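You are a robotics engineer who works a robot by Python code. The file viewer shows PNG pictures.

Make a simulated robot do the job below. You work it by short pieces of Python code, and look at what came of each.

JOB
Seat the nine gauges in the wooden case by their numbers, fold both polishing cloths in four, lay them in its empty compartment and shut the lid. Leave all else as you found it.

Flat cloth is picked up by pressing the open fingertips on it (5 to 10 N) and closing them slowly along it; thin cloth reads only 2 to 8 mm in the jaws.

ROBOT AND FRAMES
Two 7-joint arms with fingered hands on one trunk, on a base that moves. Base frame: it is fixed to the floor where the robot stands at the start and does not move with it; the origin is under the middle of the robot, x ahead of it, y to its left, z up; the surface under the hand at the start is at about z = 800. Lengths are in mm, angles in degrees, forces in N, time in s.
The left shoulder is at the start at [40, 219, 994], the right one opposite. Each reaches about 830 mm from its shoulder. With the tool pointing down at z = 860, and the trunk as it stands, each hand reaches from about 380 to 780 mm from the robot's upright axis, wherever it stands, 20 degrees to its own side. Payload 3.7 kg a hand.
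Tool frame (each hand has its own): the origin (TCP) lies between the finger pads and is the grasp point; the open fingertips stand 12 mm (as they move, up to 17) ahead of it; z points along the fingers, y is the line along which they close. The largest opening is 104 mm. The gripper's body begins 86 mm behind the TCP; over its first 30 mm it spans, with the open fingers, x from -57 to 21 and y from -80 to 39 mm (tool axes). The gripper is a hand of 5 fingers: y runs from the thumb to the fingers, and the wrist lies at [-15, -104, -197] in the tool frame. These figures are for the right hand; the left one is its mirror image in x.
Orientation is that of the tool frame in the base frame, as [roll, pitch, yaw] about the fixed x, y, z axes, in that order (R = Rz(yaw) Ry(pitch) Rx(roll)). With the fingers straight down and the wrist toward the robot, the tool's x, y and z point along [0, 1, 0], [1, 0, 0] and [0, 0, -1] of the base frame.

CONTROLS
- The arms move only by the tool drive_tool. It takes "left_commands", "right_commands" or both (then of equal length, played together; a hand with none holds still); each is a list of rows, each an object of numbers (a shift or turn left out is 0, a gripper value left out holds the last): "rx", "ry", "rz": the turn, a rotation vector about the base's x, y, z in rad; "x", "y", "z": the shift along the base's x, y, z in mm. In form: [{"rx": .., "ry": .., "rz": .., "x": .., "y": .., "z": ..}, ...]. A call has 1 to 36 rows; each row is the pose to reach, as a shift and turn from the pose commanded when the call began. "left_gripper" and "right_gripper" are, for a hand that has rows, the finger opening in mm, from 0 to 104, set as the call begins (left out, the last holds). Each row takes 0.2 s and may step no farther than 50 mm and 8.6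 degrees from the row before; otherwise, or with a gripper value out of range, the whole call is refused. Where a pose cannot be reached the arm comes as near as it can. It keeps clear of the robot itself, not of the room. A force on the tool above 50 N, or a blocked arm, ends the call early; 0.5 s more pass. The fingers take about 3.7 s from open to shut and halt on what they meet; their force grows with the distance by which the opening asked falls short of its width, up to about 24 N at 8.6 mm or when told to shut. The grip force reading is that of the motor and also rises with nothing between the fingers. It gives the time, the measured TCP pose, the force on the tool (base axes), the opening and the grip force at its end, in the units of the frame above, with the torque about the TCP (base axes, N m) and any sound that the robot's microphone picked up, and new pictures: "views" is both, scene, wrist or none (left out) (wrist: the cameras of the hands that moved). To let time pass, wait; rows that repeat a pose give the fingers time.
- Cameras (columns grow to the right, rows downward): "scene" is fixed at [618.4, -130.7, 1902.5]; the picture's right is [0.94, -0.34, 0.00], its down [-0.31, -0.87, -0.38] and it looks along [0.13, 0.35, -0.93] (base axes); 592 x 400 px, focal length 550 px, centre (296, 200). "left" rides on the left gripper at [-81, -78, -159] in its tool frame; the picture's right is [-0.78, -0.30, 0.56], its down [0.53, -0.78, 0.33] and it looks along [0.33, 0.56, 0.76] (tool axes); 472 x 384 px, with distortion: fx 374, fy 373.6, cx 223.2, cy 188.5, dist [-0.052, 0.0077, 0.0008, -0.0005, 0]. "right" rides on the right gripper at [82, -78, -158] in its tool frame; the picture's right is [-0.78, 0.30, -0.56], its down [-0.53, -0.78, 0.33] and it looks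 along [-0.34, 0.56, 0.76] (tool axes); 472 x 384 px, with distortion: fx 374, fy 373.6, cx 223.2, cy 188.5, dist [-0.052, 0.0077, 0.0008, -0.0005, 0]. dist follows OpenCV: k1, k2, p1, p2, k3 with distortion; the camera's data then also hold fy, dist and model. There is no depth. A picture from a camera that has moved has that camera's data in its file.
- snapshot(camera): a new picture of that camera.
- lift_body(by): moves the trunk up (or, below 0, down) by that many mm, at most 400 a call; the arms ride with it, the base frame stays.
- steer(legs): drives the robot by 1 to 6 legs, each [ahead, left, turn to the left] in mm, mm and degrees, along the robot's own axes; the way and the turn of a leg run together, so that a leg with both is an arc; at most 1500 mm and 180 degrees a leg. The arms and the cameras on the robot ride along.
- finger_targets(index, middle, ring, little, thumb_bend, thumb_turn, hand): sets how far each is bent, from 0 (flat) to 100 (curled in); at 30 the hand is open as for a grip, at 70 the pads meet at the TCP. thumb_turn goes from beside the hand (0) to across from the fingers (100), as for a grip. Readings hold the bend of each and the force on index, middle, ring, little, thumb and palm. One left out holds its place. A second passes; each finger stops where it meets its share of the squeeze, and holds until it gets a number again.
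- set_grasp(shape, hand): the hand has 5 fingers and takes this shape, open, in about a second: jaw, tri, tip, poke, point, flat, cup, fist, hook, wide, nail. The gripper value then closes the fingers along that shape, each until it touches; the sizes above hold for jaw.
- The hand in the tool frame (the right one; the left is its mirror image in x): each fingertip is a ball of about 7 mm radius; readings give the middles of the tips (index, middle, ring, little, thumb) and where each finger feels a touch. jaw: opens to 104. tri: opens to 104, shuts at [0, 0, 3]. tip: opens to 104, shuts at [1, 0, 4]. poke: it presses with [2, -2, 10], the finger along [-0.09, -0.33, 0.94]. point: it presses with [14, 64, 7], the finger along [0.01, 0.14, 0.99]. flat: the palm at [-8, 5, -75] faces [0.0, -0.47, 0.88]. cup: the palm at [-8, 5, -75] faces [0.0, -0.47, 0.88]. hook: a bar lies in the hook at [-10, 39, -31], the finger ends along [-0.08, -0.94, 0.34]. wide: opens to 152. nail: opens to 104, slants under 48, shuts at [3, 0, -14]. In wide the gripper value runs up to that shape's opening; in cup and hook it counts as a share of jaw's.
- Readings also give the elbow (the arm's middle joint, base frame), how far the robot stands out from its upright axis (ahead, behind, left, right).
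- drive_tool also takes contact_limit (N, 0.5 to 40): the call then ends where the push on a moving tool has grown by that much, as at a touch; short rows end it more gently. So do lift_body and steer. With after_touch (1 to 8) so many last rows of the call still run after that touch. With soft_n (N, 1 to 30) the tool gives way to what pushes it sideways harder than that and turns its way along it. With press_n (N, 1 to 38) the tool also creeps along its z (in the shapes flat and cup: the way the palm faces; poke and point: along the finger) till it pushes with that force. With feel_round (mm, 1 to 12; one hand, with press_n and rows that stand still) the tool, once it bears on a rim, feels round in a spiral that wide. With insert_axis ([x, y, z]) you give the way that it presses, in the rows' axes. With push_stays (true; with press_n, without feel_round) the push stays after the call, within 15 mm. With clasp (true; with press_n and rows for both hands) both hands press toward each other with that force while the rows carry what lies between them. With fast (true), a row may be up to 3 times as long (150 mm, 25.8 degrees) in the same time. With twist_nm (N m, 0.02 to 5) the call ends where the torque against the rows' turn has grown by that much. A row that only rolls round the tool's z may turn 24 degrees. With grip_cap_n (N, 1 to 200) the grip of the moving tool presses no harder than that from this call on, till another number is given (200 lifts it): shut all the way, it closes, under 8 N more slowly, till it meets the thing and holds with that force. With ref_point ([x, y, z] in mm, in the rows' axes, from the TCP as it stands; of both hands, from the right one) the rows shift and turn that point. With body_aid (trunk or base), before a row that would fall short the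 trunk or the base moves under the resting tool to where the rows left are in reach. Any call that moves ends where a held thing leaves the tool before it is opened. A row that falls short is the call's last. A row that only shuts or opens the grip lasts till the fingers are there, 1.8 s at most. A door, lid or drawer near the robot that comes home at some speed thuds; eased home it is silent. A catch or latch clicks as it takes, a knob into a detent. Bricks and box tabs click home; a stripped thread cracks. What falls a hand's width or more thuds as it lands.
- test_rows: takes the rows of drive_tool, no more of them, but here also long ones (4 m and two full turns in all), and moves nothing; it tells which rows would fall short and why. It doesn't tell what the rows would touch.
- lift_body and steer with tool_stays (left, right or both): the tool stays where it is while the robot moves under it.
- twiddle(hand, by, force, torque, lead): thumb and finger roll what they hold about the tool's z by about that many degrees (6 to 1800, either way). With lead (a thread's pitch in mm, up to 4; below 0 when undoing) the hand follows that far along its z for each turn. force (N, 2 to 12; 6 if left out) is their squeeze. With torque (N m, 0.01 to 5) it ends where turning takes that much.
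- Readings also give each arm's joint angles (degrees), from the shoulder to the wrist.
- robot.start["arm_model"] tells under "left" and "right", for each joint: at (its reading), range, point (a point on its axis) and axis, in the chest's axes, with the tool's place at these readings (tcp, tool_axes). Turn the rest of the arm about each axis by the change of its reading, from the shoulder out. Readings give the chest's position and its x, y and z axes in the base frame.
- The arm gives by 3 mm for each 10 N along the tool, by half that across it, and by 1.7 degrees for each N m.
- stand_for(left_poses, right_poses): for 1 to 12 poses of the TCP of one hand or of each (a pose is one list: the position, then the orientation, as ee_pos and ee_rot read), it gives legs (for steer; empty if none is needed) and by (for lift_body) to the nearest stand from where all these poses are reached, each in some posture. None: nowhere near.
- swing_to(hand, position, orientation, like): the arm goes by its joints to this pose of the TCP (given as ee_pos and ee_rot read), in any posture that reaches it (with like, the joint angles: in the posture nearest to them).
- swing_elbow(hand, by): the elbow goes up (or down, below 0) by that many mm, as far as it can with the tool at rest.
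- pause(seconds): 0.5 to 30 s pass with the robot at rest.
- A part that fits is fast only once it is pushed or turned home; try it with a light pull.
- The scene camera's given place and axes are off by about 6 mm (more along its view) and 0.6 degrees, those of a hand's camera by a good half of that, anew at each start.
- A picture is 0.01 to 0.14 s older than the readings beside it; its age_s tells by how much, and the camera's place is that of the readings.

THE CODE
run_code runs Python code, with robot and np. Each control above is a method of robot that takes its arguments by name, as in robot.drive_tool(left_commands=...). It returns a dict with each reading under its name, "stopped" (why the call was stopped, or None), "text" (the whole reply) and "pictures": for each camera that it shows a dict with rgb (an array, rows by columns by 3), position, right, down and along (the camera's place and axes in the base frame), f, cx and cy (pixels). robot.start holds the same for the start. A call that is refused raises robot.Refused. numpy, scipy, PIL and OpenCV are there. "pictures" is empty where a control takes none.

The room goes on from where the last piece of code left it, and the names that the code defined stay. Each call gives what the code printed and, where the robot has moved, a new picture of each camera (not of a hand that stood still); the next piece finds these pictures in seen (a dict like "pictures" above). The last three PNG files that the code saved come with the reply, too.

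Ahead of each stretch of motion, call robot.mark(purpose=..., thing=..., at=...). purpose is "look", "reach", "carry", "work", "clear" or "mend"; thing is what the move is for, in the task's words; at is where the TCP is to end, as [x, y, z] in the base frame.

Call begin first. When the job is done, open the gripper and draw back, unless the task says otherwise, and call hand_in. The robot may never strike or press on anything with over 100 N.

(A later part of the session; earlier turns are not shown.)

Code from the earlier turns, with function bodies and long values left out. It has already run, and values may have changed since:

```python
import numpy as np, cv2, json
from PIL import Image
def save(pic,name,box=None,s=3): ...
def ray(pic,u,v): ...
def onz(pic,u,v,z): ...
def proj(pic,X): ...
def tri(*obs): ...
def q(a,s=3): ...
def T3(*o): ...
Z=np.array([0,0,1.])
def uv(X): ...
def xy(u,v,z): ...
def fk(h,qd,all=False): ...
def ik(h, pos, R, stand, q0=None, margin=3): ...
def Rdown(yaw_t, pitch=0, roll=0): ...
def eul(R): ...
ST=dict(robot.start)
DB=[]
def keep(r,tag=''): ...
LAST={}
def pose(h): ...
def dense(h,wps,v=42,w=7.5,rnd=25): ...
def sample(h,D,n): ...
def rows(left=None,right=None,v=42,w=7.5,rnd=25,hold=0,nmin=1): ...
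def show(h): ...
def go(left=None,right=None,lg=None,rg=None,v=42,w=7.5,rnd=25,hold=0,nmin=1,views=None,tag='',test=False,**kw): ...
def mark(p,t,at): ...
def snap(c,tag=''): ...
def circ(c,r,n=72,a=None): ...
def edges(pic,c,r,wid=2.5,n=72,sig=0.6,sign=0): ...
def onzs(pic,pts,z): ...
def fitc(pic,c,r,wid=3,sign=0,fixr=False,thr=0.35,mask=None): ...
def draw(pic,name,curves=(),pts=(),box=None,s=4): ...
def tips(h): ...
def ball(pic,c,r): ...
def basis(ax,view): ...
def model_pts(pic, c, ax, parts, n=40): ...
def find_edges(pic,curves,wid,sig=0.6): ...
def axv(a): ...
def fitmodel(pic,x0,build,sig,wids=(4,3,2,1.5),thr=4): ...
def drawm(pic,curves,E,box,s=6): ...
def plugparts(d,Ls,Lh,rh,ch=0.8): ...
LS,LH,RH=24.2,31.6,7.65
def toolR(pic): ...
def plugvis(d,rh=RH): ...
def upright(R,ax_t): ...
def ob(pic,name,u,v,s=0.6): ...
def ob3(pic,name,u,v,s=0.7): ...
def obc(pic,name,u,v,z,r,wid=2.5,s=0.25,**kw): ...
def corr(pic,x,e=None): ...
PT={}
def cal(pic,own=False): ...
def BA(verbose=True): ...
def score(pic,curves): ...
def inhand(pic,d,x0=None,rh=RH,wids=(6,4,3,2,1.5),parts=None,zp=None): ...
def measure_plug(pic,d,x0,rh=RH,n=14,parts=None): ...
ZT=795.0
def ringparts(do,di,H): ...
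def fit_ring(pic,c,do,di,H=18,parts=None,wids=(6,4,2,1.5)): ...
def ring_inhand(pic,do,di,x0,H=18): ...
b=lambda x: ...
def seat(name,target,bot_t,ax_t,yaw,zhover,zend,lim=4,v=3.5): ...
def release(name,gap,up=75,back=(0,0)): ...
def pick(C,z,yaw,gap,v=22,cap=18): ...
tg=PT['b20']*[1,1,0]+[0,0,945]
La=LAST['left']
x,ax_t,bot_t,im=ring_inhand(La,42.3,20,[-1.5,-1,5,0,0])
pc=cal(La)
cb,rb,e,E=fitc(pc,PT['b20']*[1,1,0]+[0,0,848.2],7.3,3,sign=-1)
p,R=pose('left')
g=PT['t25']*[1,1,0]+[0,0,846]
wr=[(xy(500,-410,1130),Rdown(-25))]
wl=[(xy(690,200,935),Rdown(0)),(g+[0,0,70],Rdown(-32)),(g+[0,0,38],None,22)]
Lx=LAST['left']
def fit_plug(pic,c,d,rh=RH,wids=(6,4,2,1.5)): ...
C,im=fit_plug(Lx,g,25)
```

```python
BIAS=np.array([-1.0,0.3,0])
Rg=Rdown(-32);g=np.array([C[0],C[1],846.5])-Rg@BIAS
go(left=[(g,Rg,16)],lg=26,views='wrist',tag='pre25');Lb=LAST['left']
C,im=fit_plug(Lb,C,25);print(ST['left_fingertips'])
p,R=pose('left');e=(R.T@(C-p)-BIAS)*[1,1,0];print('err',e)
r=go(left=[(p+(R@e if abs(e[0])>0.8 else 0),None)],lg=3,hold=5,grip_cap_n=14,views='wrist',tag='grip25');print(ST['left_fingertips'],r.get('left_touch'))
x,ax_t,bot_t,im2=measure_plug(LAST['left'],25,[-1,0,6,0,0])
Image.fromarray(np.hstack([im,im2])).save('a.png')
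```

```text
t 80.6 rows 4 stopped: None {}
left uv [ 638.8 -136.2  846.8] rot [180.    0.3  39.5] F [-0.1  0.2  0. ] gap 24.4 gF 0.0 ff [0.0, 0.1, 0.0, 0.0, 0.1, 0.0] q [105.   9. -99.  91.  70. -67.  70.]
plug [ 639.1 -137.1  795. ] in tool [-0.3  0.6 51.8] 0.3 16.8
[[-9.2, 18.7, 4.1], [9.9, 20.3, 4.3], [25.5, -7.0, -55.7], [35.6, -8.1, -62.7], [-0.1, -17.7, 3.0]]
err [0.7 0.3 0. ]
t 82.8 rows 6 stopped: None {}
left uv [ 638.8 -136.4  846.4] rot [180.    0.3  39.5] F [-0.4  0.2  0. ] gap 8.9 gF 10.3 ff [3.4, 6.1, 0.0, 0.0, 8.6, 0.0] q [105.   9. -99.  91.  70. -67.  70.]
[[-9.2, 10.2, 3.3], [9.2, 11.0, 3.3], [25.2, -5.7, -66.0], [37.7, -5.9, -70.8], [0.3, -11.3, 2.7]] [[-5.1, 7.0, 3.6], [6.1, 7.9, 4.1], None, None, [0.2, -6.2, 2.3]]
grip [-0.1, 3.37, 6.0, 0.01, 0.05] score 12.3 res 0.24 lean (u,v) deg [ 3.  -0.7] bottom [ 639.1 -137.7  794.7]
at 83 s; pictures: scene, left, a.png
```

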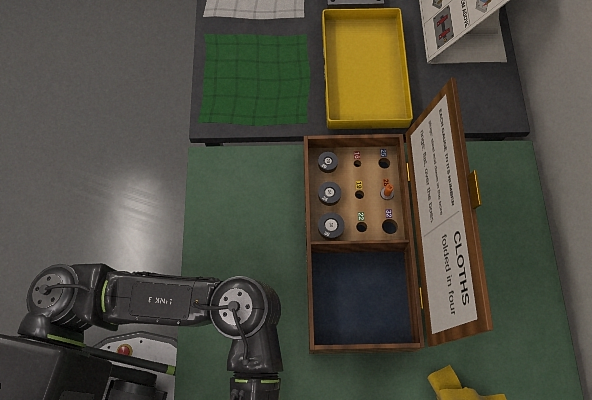

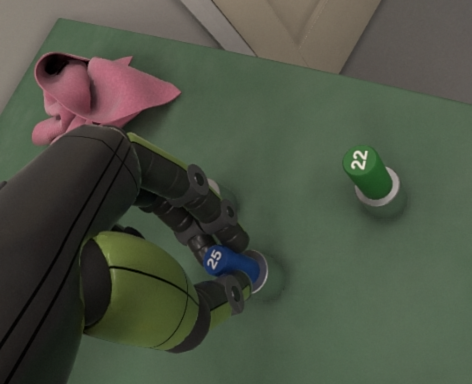

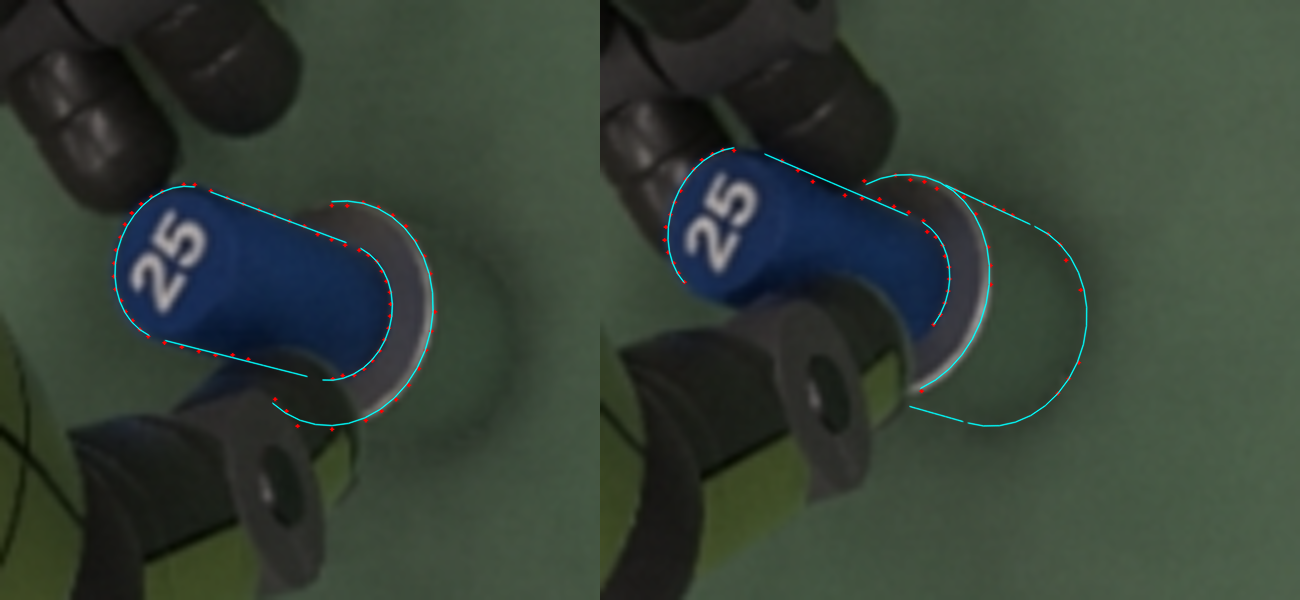

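```python
def carry_plug(d,yaw,x0,via=(700,110),rh=RH):
    p,R=pose('left');h=PT['h%d'%d];Rg=Rdown(yaw)
    mark('carry','plug gauge %d'%d,h+[0,0,30])
    go(left=[(p+[0,0,65],None,25),(xy(via[0],via[1],965),Rdown(0)),(h+[0,0,128],Rg),(h+[0,0,108],Rg,25)],rnd=30,views='wrist',tag='over h%d'%d);La=LAST['left'];print(ST['left_fingertips'])
    x,ax_t,bot_t,im=measure_plug(La,d,x0,rh=rh)
    pc=cal(La);c,rr,e,E=fitc(pc,h,d/2+.3,3,sign=1);print('hole',uv(c),uv(c-h),rr,e)
    Image.fromarray(np.hstack([im,draw(pc,None,[proj(pc,circ(c,rr))],box=(220,230,360,350),s=5)])).save('a.png')
    return x,ax_t,bot_t,c
x,ax_t,bot_t,hole=carry_plug(25,45,x)
```

```text
t 88.4 rows 22 stopped: None {}
left uv [826.9 573.6 939.7] rot [179.7  -0.2 116.5] F [-0.3  0.  -1.2] gap 9.6 gF 14.5 ff [5.6, 9.7, 0.1, 0.1, 12.1, 0.0] q [ 116.   61. -105.   49.   68.  -77.   45.]
[[-8.7, 9.3, 3.0], [8.4, 11.7, 3.7], [25.0, -4.1, -66.5], [36.8, -5.1, -69.6], [0.1, -11.0, 2.1]]
grip [-0.71, 1.96, 6.0, 0.01, 0.04] score 16.0 res 0.32 lean (u,v) deg [1.2 1.7] bottom [827.8 573.2 887.9]
hole [826.1 575.  832.4] [-0.5  1.4  0. ] 12.844348405998547 0.06132776488036207
at 88 s; pictures: scene, left, a.png
```

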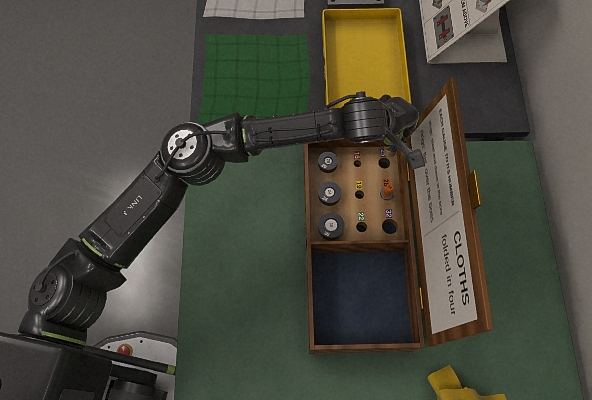

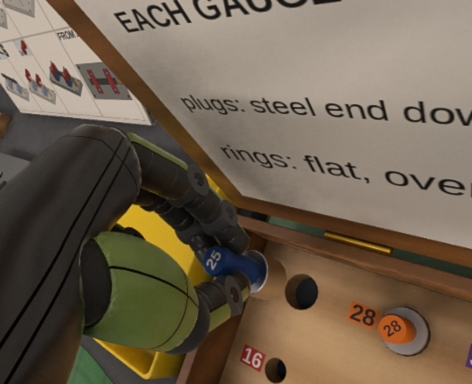

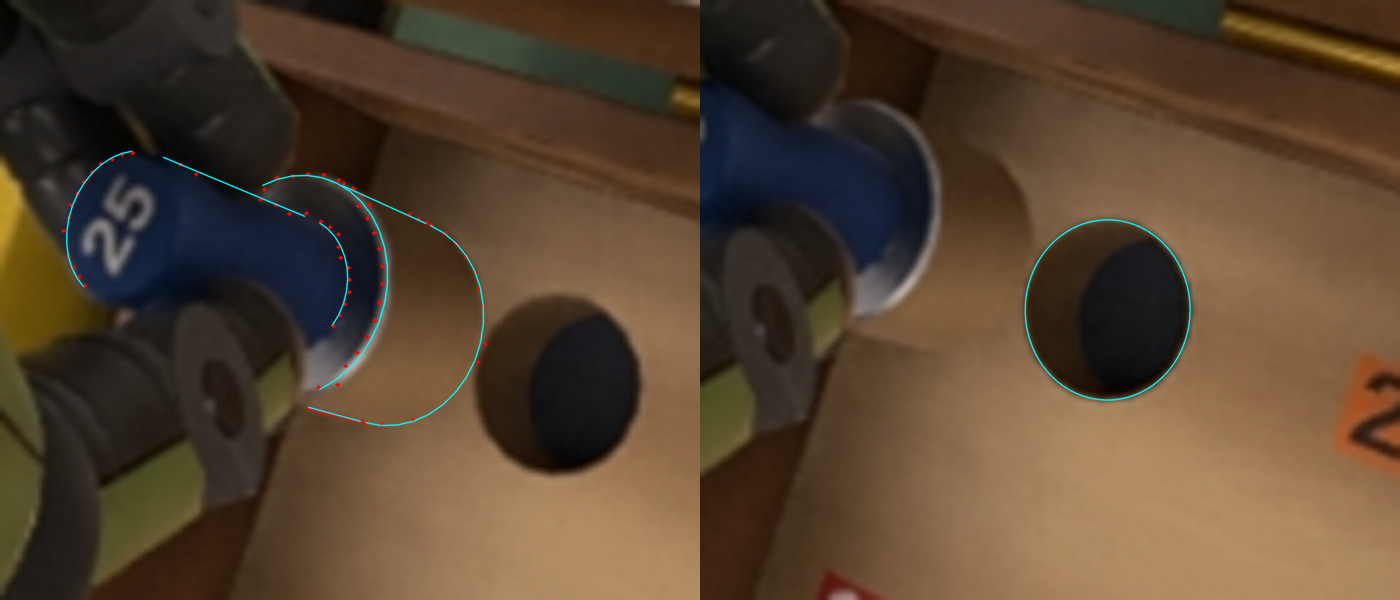

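```python
def hover_plug(d,yaw,x,ax_t,bot_t,hole,rh=RH,hz=6):
    Rg=upright(Rdown(yaw),ax_t);tg=hole+[0,0,hz]-Rg@bot_t
    mark('work','plug gauge %d into its bore'%d,tg-[0,0,hz+21])
    go(left=[(tg+[0,0,22],Rg,20),(tg,None,14)],views='wrist',tag='near h%d'%d);La=LAST['left'];pc=cal(La)
    x,ax_t,bot_t,im=measure_plug(La,d,x,rh=rh)
    b=lambda y:model_pts(pc,np.array([y[0],y[1],hole[2]]),Z,[('c',0,d/2+.3,-65,65)])
    y,e,E=fitmodel(pc,hole[:2],b,[.6,.6],wids=(2.5,2,1.5));h2=np.array([y[0],y[1],hole[2]])
    p,R=pose('left');dd=(h2-(p+R@bot_t))*[1,1,0];print('hole now',uv(h2),'shift',uv(dd))
    Image.fromarray(np.hstack([im,drawm(pc,b(y),E,(190,215,330,335),s=5)])).save('a.png')
    return x,ax_t,bot_t,dd
def insert_plug(dd,bot_t,zend=809,lim=4):
    p,R=pose('left');zb=(p+R@bot_t)[2]
    r=go(left=[(p+dd-[0,0,2],None,3.5),(p+dd-[0,0,zb-zend],None,3.5)],rnd=0,contact_limit=lim,views='wrist',tag='in')
    p,R=pose('left');print('bottom now',uv(p+R@bot_t),ST['left_fingertips'])
    draw(LAST['left'],'b.png',box=(150,170,350,340),s=5);return (p+R@bot_t)[2]
x,ax_t,bot_t,dd=hover_plug(25,45,x,ax_t,bot_t,hole)
if np.linalg.norm(dd)<2.5: insert_plug(dd,bot_t)
```

```text
t 89.7 rows 4 stopped: None {}
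left uv [824.5 574.  890.6] rot [177.8  -0.7 116.5] F [-0.7 -0.4 -1.4] gap 9.6 gF 13.5 ff [5.6, 9.7, 0.0, 0.0, 12.1, 0.0] q [ 111.   66. -106.   58.   64.  -73.   52.]
grip [-0.42, 1.9, 6.0, 0.02, 0.04] score 14.4 res 0.29 lean (u,v) deg [-0.3  0.3] bottom [826.5 575.  838.9]
hole now [826.1 574.6 832.4] shift [-0.4 -0.3 -0. ]
t 92.0 rows 10 stopped: None {}
left uv [823.6 573.6 861.7] rot [177.6  -0.7 116.4] F [0.4 2.  1.1] gap 10.2 gF 13.9 ff [4.9, 11.2, 0.0, 0.1, 11.5, 0.0] q [ 110.   67. -109.   60.   65.  -69.   55.]
bottom now [825.7 574.7 810. ] [[-9.1, 9.8, 3.5], [8.8, 12.0, 3.6], [25.0, -4.1, -66.5], [36.8, -5.1, -69.6], [0.1, -11.0, 2.1]]
at 92 s; pictures: scene, left, a.png, b.png
```

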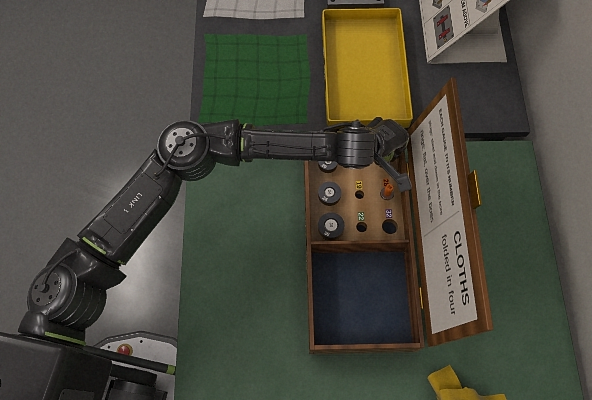

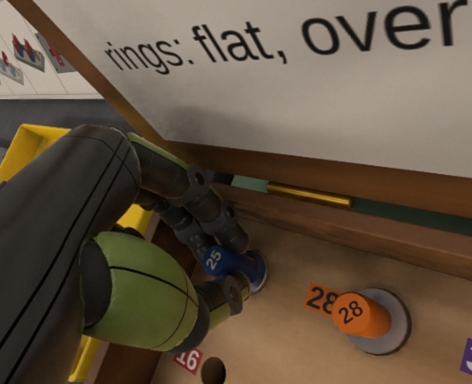

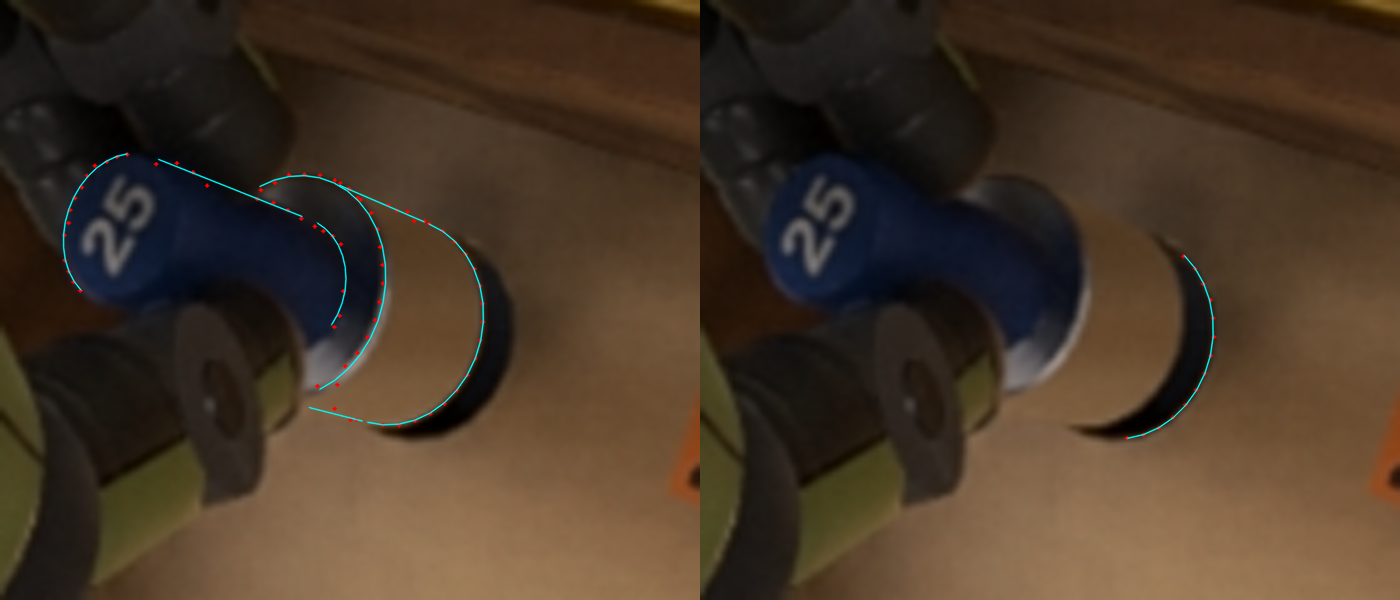

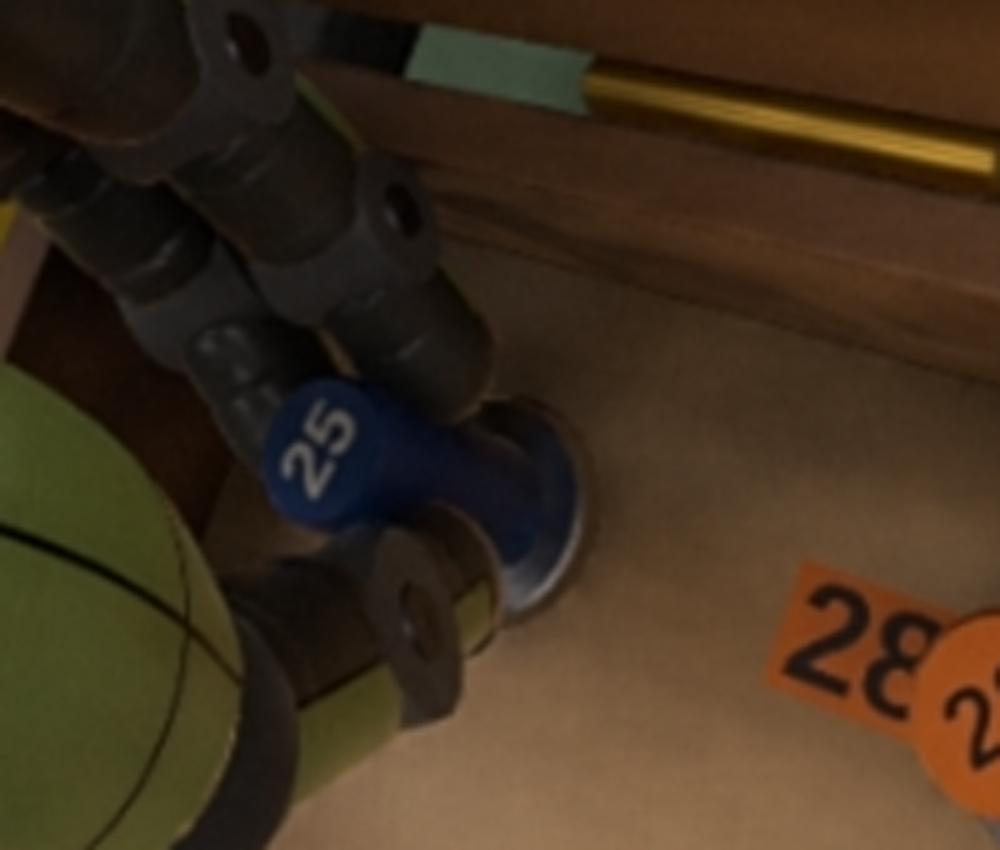

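```python
def reach_plug(d,g,yaw,via=(700,200),rh=RH):
    g=np.array([g[0],g[1],846.5]);mark('reach','plug gauge %d'%d,g)
    go(left=[(xy(via[0],via[1],935),Rdown(0)),(g+[0,0,70],Rdown(yaw)),(g+[0,0,36],None,22)],lg=28,rnd=35,views='wrist',tag='over p%d'%d)
    C,im=fit_plug(LAST['left'],g,d,rh=rh);Image.fromarray(im).save('a.png');return C
def grip_plug(d,C,yaw,rh=RH,gap=3):
    Rg=Rdown(yaw);g=np.array([C[0],C[1],846.5])-Rg@BIAS
    go(left=[(g,Rg,16)],views='wrist',tag='pre%d'%d)
    C,im=fit_plug(LAST['left'],C,d,rh=rh)
    p,R=pose('left');e=(R.T@(C-p)-BIAS)*[1,1,0];print('err',e)
    r=go(left=[(p+(R@e if np.abs(e).max()>0.8 else 0),None)],lg=gap,hold=5,grip_cap_n=14,views='wrist',tag='grip%d'%d);print(ST['left_fingertips'],r.get('left_touch'))
    x,ax_t,bot_t,im2=measure_plug(LAST['left'],d,[-1,2,6,0,0.03],rh=rh)
    Image.fromarray(np.hstack([im,im2])).save('c.png');return x
BIAS=np.array([-0.8,1.5,0])
La=release('plug gauge 25',19,up=65,back=(-12,-10));save(La,'b.png',s=2)
C=reach_plug(32,PT['t32']+xy(0,1.5,0),-35)
```

```text
t 93.3 rows 1 stopped: None {}
left uv [822.5 572.  861.8] rot [177.6  -0.6 116.3] F [-5.  -0.1  1.7] gap 18.5 gF 0.1 ff [5.2, 0.3, 0.0, 0.0, 0.0, 0.0] q [ 110.   67. -109.   61.   65.  -69.   56.]
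t 94.8 rows 4 stopped: None {}
left uv [812.5 564.6 925.5] rot [177.8  -0.7 116.4] F [-0.3  0.2 -0.1] gap 20.8 gF 0.1 ff [0.0, 0.0, 0.1, 0.0, 0.0, 0.0] q [ 116.   66. -105.   62.   64.  -78.   52.]
t 99.4 rows 20 stopped: None {}
left uv [ 700.1 -159.4  883.6] rot [-180.     0.1   36.8] F [-0.7  0.1 -0.2] gap 30.4 gF 0.0 ff [0.0, 0.0, 0.0, 0.0, 0.0, 0.1] q [105.   4. -97.  71.  78. -64.  50.]
plug [ 699.5 -157.1  795. ] in tool [ 1.8 -1.8 88.6] 0.2 21.1
at 99 s; pictures: scene, left, b.png, a.png
```

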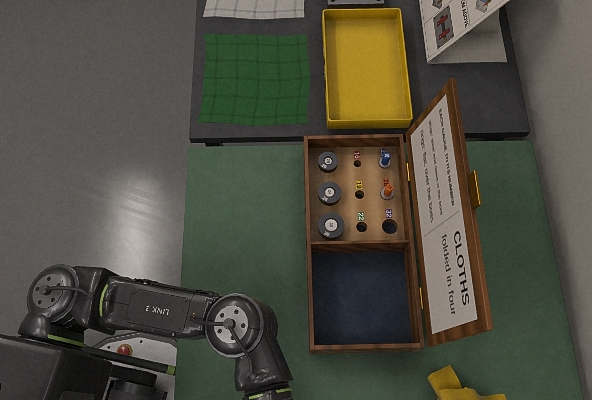

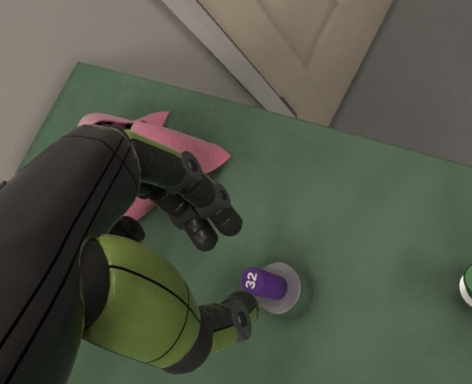

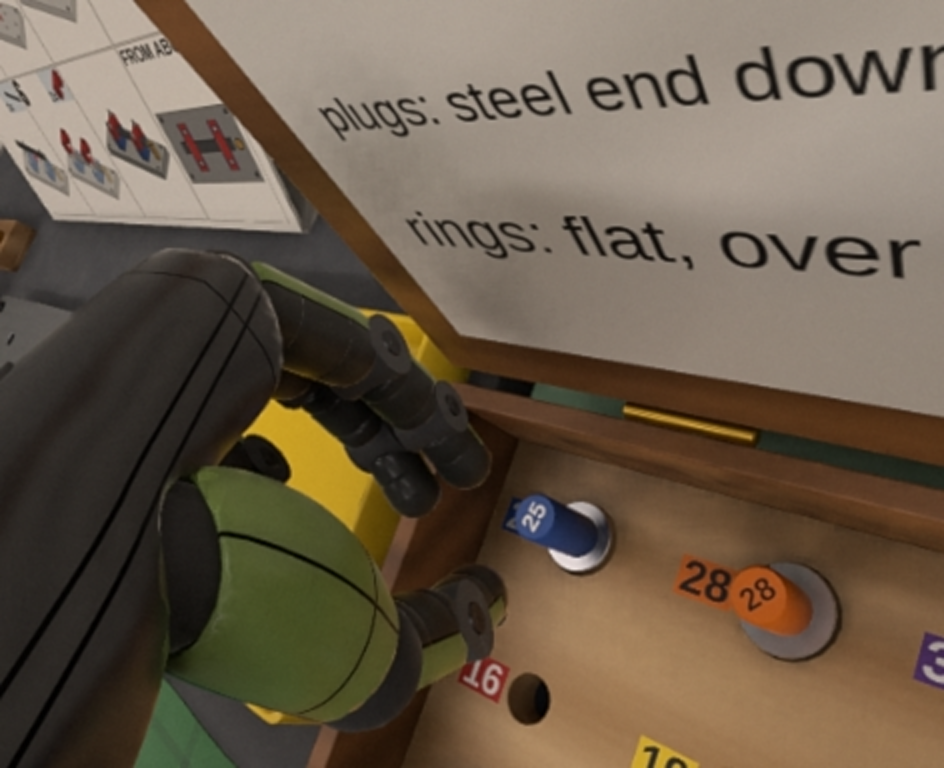

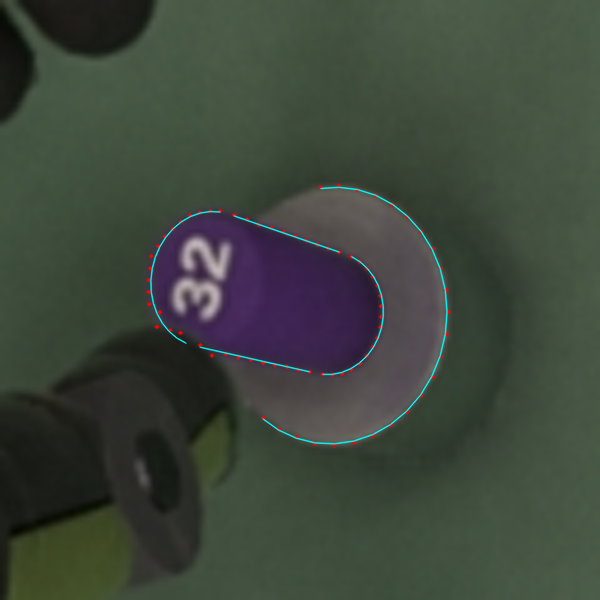

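```python
x=grip_plug(32,C,-35)
assert ST['left_finger forces'][4]>5
x,ax_t,bot_t,hole=carry_plug(32,62,x,via=(730,110))
```

```text
t 101.3 rows 4 stopped: None {}
left uv [ 698.4 -153.3  845.8] rot [-179.9    0.    36.3] F [-0.1 -0.3 -0.4] gap 30.4 gF 0.1 ff [0.0, 0.1, 0.1, 0.1, 0.0, 0.0] q [102.   6. -98.  74.  74. -62.  53.]
plug [ 699.2 -156.9  795. ] in tool [-2.5  2.8 50.8] 0.29 17.0
err [-1.7  1.3  0. ]
t 102.9 rows 6 stopped: None {}
left uv [ 698.5 -155.7  845.1] rot [-179.9    0.    36.3] F [-0.3 -0.4 -0.2] gap 12.2 gF 10.7 ff [2.8, 5.1, 0.1, 0.0, 7.1, 0.0] q [102.   5. -98.  74.  74. -62.  53.]
[[-8.6, 8.3, 3.0], [8.1, 10.0, 3.7], [24.6, -6.9, -59.8], [36.0, -7.5, -65.9], [-1.0, -13.1, 2.6]] [[-5.0, 4.3, 2.9], [5.4, 6.4, 4.1], None, None, [-0.4, -8.5, 2.2]]
code12:12: RuntimeWarning: invalid value encountered in arccos
  a,b=basis(ax,o-c);dd=(o-c)@a;t=np.arccos(pt[3]/dd)*pt[4]
grip [-1.62, -0.88, 6.0, -0.08, -0.09] score 13.6 res 0.22 lean (u,v) deg [-6.8 -0.5] bottom [ 702.3 -156.1  793.6]
t 107.6 rows 19 stopped: None {}
left uv [826.5 430.1 941. ] rot [179.8   0.2 133.6] F [-0.6  0.1 -1.4] gap 8.6 gF 14.0 ff [4.1, 8.7, 0.0, 0.0, 11.6, 0.1] q [ 118.   50. -112.   62.   69.  -94.   82.]
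[[-9.2, 7.9, 3.0], [7.5, 9.0, 4.0], [24.7, -4.3, -65.9], [37.6, -4.9, -71.6], [-1.0, -13.1, 2.6]]
grip [-0.94, -0.11, 6.0, 0.0, 0.04] score 18.5 res 0.32 lean (u,v) deg [0.7 1.9] bottom [826.8 428.1 889.2]
hole [826.9 431.1 832.3] [0.8 1.6 0. ] 16.35718990574902 0.06256495053943212
at 108 s; pictures: scene, left, c.png, a.png
```

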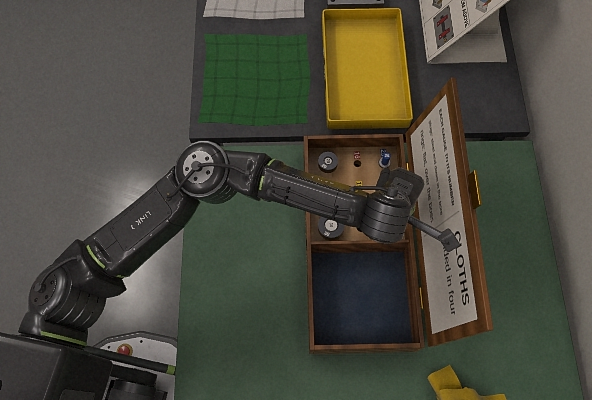

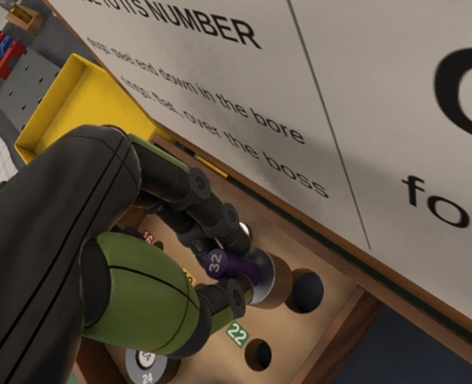

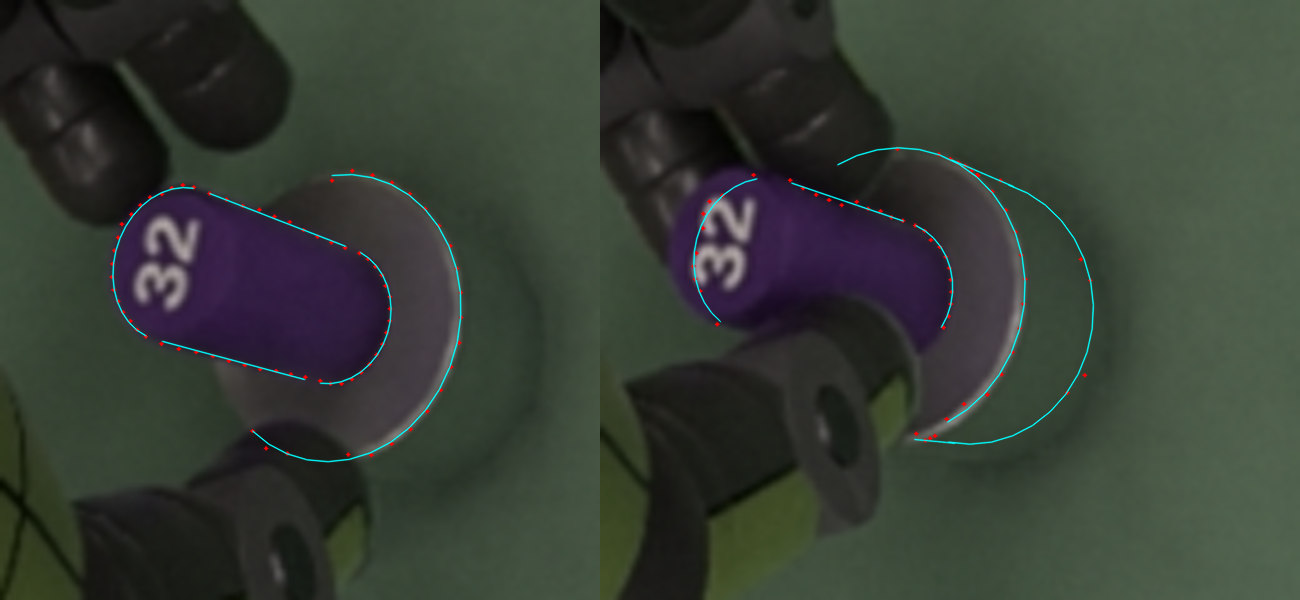

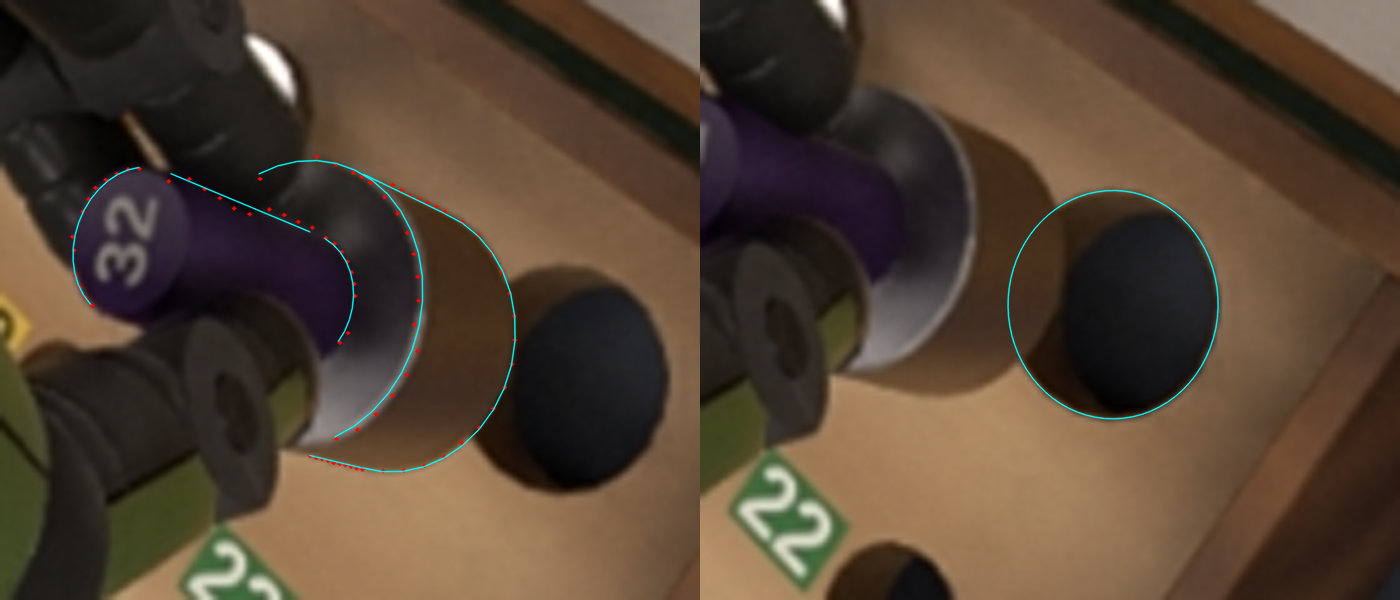

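```python
x[2]=4.6
x,ax_t,bot_t,im=measure_plug(LAST['left'],32,x)
x,ax_t,bot_t,dd=hover_plug(32,55,x,ax_t,bot_t,hole)
if np.linalg.norm(dd)<2.5: insert_plug(dd,bot_t,zend=810)
```

```text
grip [-1.79, -0.83, 4.6, -0.01, 0.03] score 18.7 res 0.2 lean (u,v) deg [1.  1.1] bottom [827.  427.6 890.6]
t 109.0 rows 5 stopped: None {}
left uv [824.9 432.4 888.7] rot [178.5   0.4 126.6] F [ 0.1  0.2 -1.7] gap 8.6 gF 14.1 ff [4.2, 8.6, 0.0, 0.0, 11.6, 0.1] q [ 114.   55. -112.   72.   65.  -87.   83.]
grip [-1.6, -1.21, 4.6, -0.01, 0.03] score 16.2 res 0.2 lean (u,v) deg [ 0. -0.] bottom [825.6 430.6 838.3]
hole now [826.5 430.4 832.3] shift [ 0.9 -0.2 -0. ]
t 111.3 rows 10 stopped: None {}
left uv [825.8 432.4 861.2] rot [178.4   0.4 126.6] F [-0.2 -0.2  1.2] gap 8.9 gF 14.4 ff [4.8, 10.1, 0.0, 0.0, 11.9, 0.0] q [ 111.   56. -112.   73.   64.  -84.   85.]
bottom now [826.5 430.6 810.8] [[-8.5, 8.1, 3.2], [7.5, 9.0, 4.0], [24.7, -4.3, -65.9], [37.6, -4.9, -71.6], [-1.0, -13.1, 2.6]]
at 111 s; pictures: scene, left, a.png, b.png
```

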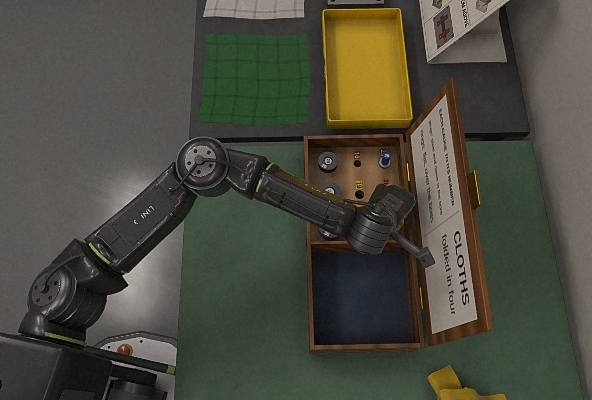

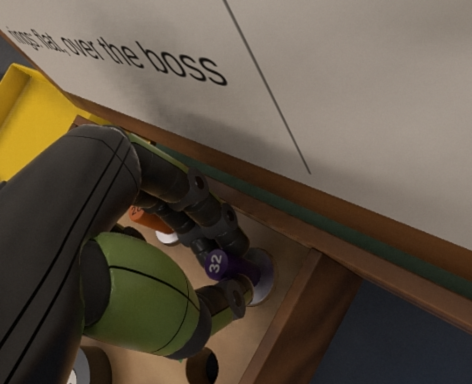

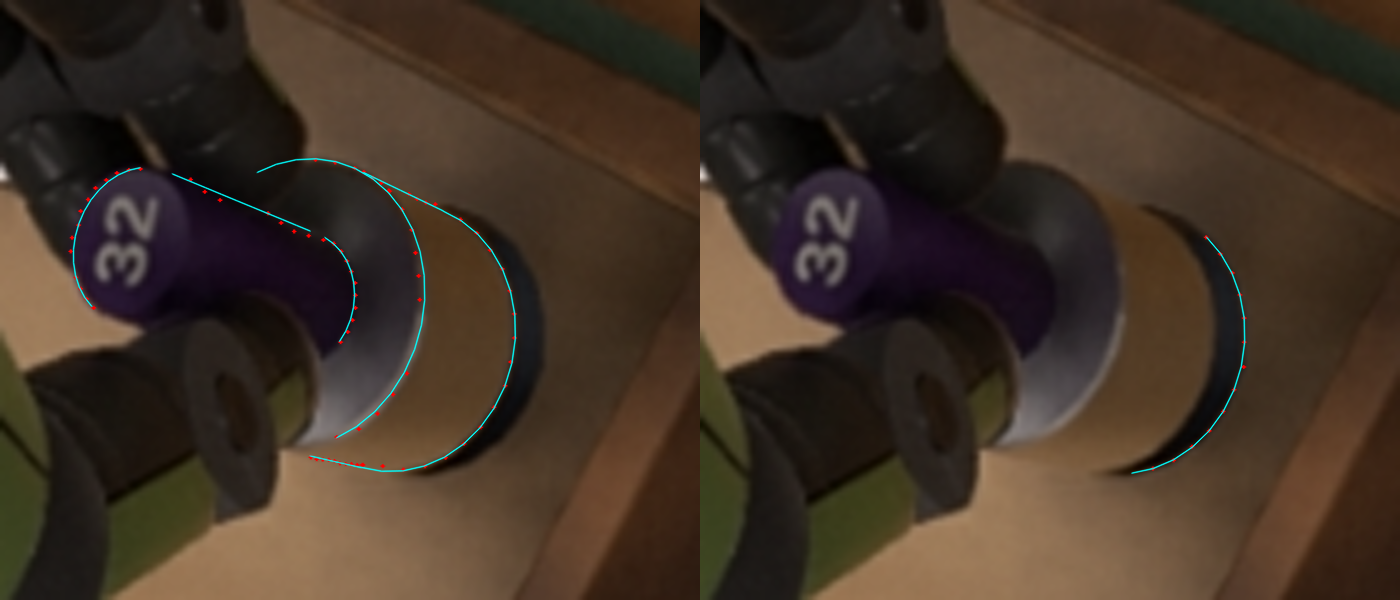

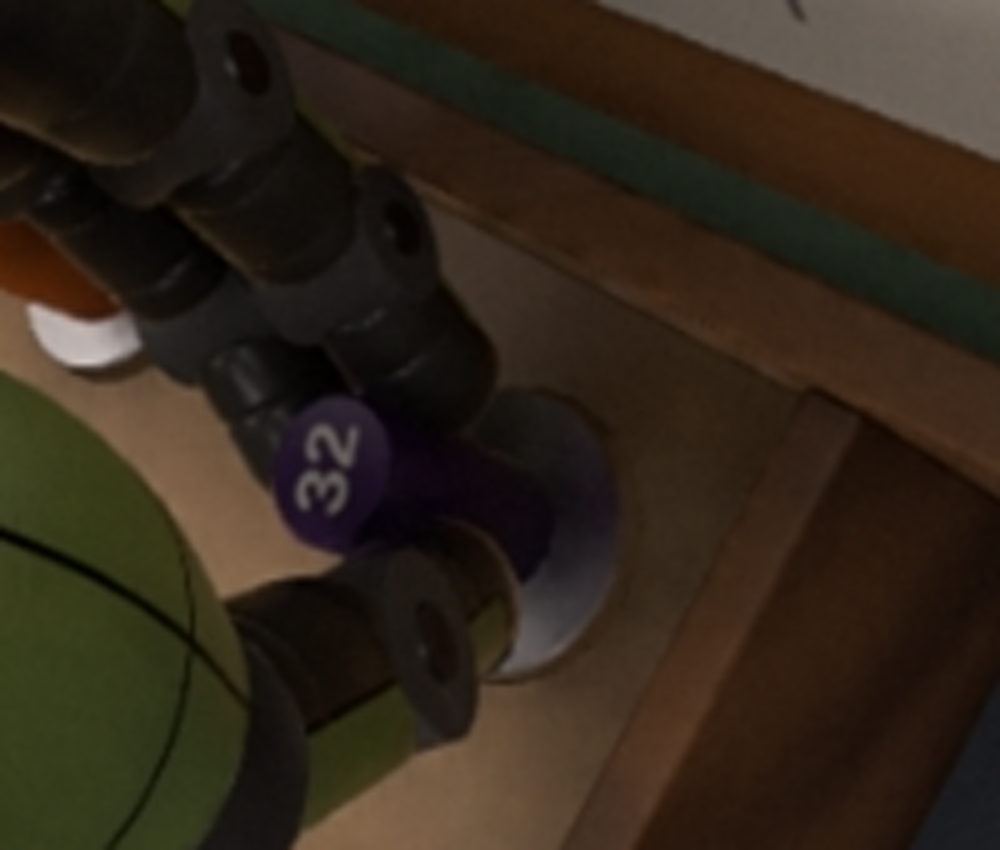

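```python
def grip_plug(d,C,yaw,rh=RH,gap=3):
    Rg=Rdown(yaw);g=np.array([C[0],C[1],846.5])-Rg@BIAS
    go(left=[(g,Rg,16)],views='wrist',tag='pre%d'%d)
    C,im=fit_plug(LAST['left'],C,d,rh=rh)
    p,R=pose('left');e=(R.T@(C-p)-BIAS)*[1,1,0];print('err',e)
    r=go(left=[(p+(R@e if np.abs(e).max()>0.8 else 0),None)],lg=gap,hold=5,grip_cap_n=14,views='wrist',tag='grip%d'%d);print(ST['left_fingertips'],r.get('left_touch'))
    Image.fromarray(np.hstack([im,draw(LAST['left'],None,box=(190,215,310,335),s=5)])).save('c.png')
    return np.array([-1,0.5,pose('left')[0][2]-840.6,0,0.03])
BIAS=np.array([-0.8,0.8,0])
La=release('plug gauge 32',19,up=65,back=(-14,-8));save(La,'b.png',s=2)
C=reach_plug(16,PT['t16']+xy(0,1.5,0),-30,via=(760,200))
```

```text
t 112.6 rows 1 stopped: None {}
left uv [825.6 431.9 860.6] rot [178.4   0.4 126.6] F [-3.4 -0.6  0.3] gap 17.2 gF 0.0 ff [2.8, 0.1, 0.0, 0.1, 0.0, 0.1] q [ 111.   56. -112.   73.   64.  -84.   85.]
t 113.9 rows 4 stopped: None {}
left uv [812.1 424.3 926. ] rot [178.5   0.4 126.6] F [0.4 0.  0. ] gap 17.5 gF 0.0 ff [0.0, 0.1, 0.0, 0.0, 0.0, 0.0] q [ 118.   55. -112.   74.   66.  -91.   82.]
t 118.6 rows 17 stopped: None {}
left uv [822.1 -93.6 882.6] rot [180.    0.   41.5] F [-0.2 -0.3 -0.2] gap 26.4 gF 0.1 ff [0.0, 0.0, 0.0, 0.0, 0.0, 0.1] q [101.   4. -96.  45.  85. -61.  28.]
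plug [821.4 -92.6 795. ] in tool [ 0.5 -1.1 87.6] 0.2 24.1
at 119 s; pictures: scene, left, b.png, a.png
```

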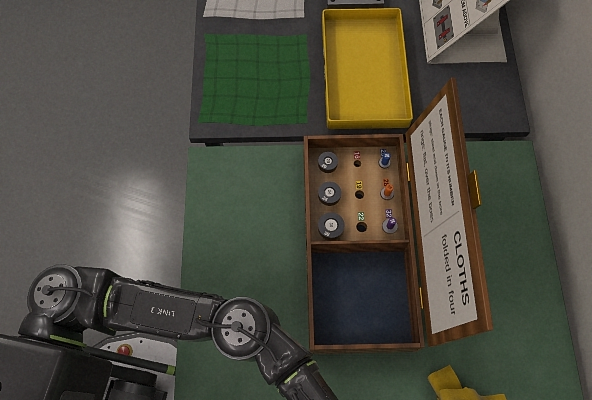

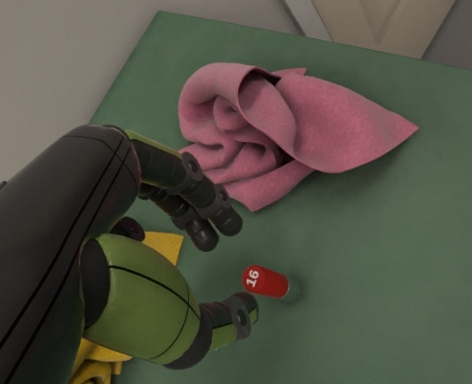

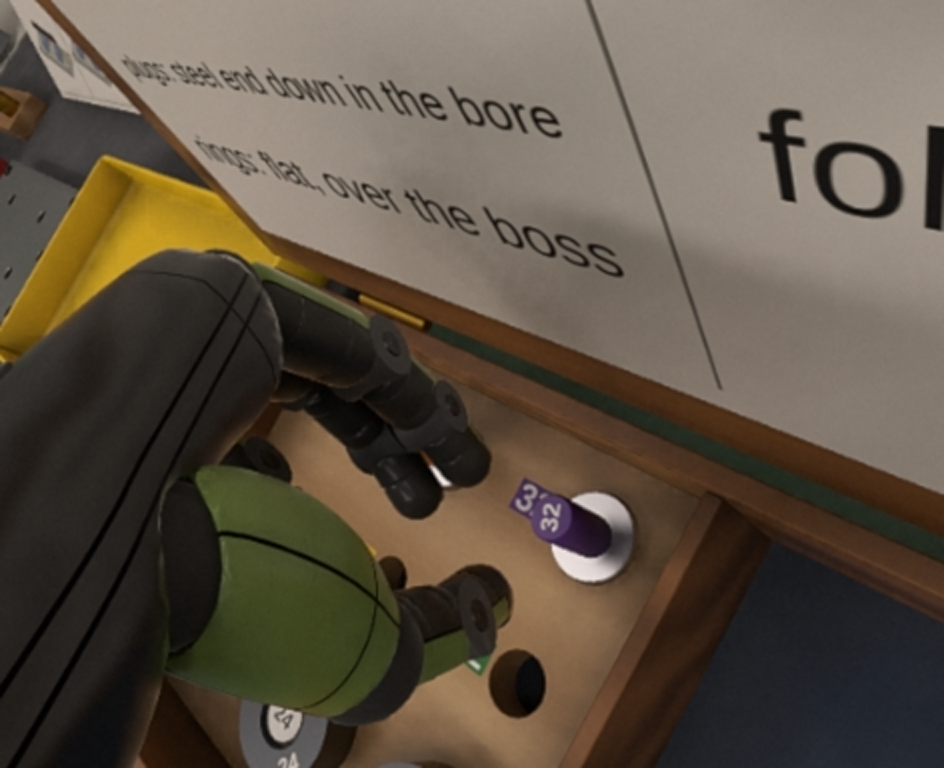

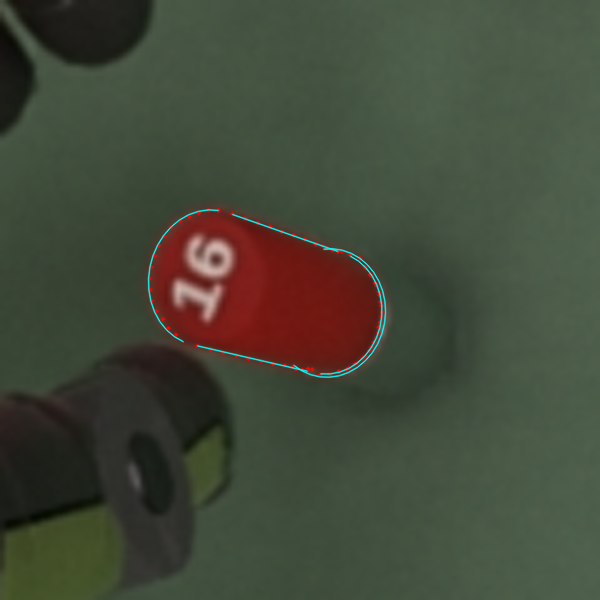

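```python
x=grip_plug(16,C,-30)
assert ST['left_finger forces'][4]>4
x,ax_t,bot_t,hole=carry_plug(16,20,x,via=(770,110))
```

```text
t 119.8 rows 4 stopped: None {}
left uv [820.1 -91.3 845.9] rot [180.    0.   41.5] F [-0.2  0.1 -0.3] gap 26.4 gF 0.1 ff [0.0, 0.1, 0.2, 0.0, 0.0, 0.0] q [ 99.   6. -99.  49.  84. -57.  31.]
plug [821.  -92.8 795. ] in tool [-0.8  1.5 50.9] 0.31 23.2
err [-0.   0.7  0. ]
t 121.9 rows 6 stopped: None {}
left uv [820.1 -91.2 845.8] rot [180.    0.   41.4] F [-0.3 -0.1 -0.2] gap 9.2 gF 9.8 ff [3.5, 5.1, 0.1, 0.1, 8.1, 0.0] q [ 99.   6. -99.  49.  84. -57.  31.]
[[-8.7, 10.8, 2.5], [8.5, 10.8, 4.3], [24.8, -5.8, -63.6], [36.8, -6.7, -69.0], [-0.6, -10.3, 3.2]] [[-5.4, 7.6, 2.2], [5.6, 7.8, 3.8], None, None, [0.6, -5.1, 2.9]]
t 127.2 rows 21 stopped: None {}
left uv [769.5 573.6 941. ] rot [179.8  -0.3  91.4] F [-0.6 -0.2 -0.6] gap 9.9 gF 10.1 ff [4.0, 5.4, 0.1, 0.0, 7.8, 0.0] q [ 125.   77. -107.   68.   76.  -75.   22.]
[[-8.2, 8.8, 2.5], [8.5, 10.8, 4.3], [25.1, -4.7, -66.3], [37.1, -4.1, -71.9], [0.5, -10.9, 2.2]]
grip [-0.49, 2.73, 5.2, -0.01, 0.04] score 16.7 res 0.35 lean (u,v) deg [ 2.4 -0.2] bottom [770.3 574.3 890. ]
hole [767.5 574.3 832.4] [-1.   0.4  0. ] 8.3591088443636 0.07078431364918636
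at 127 s; pictures: scene, left, c.png, a.png
```

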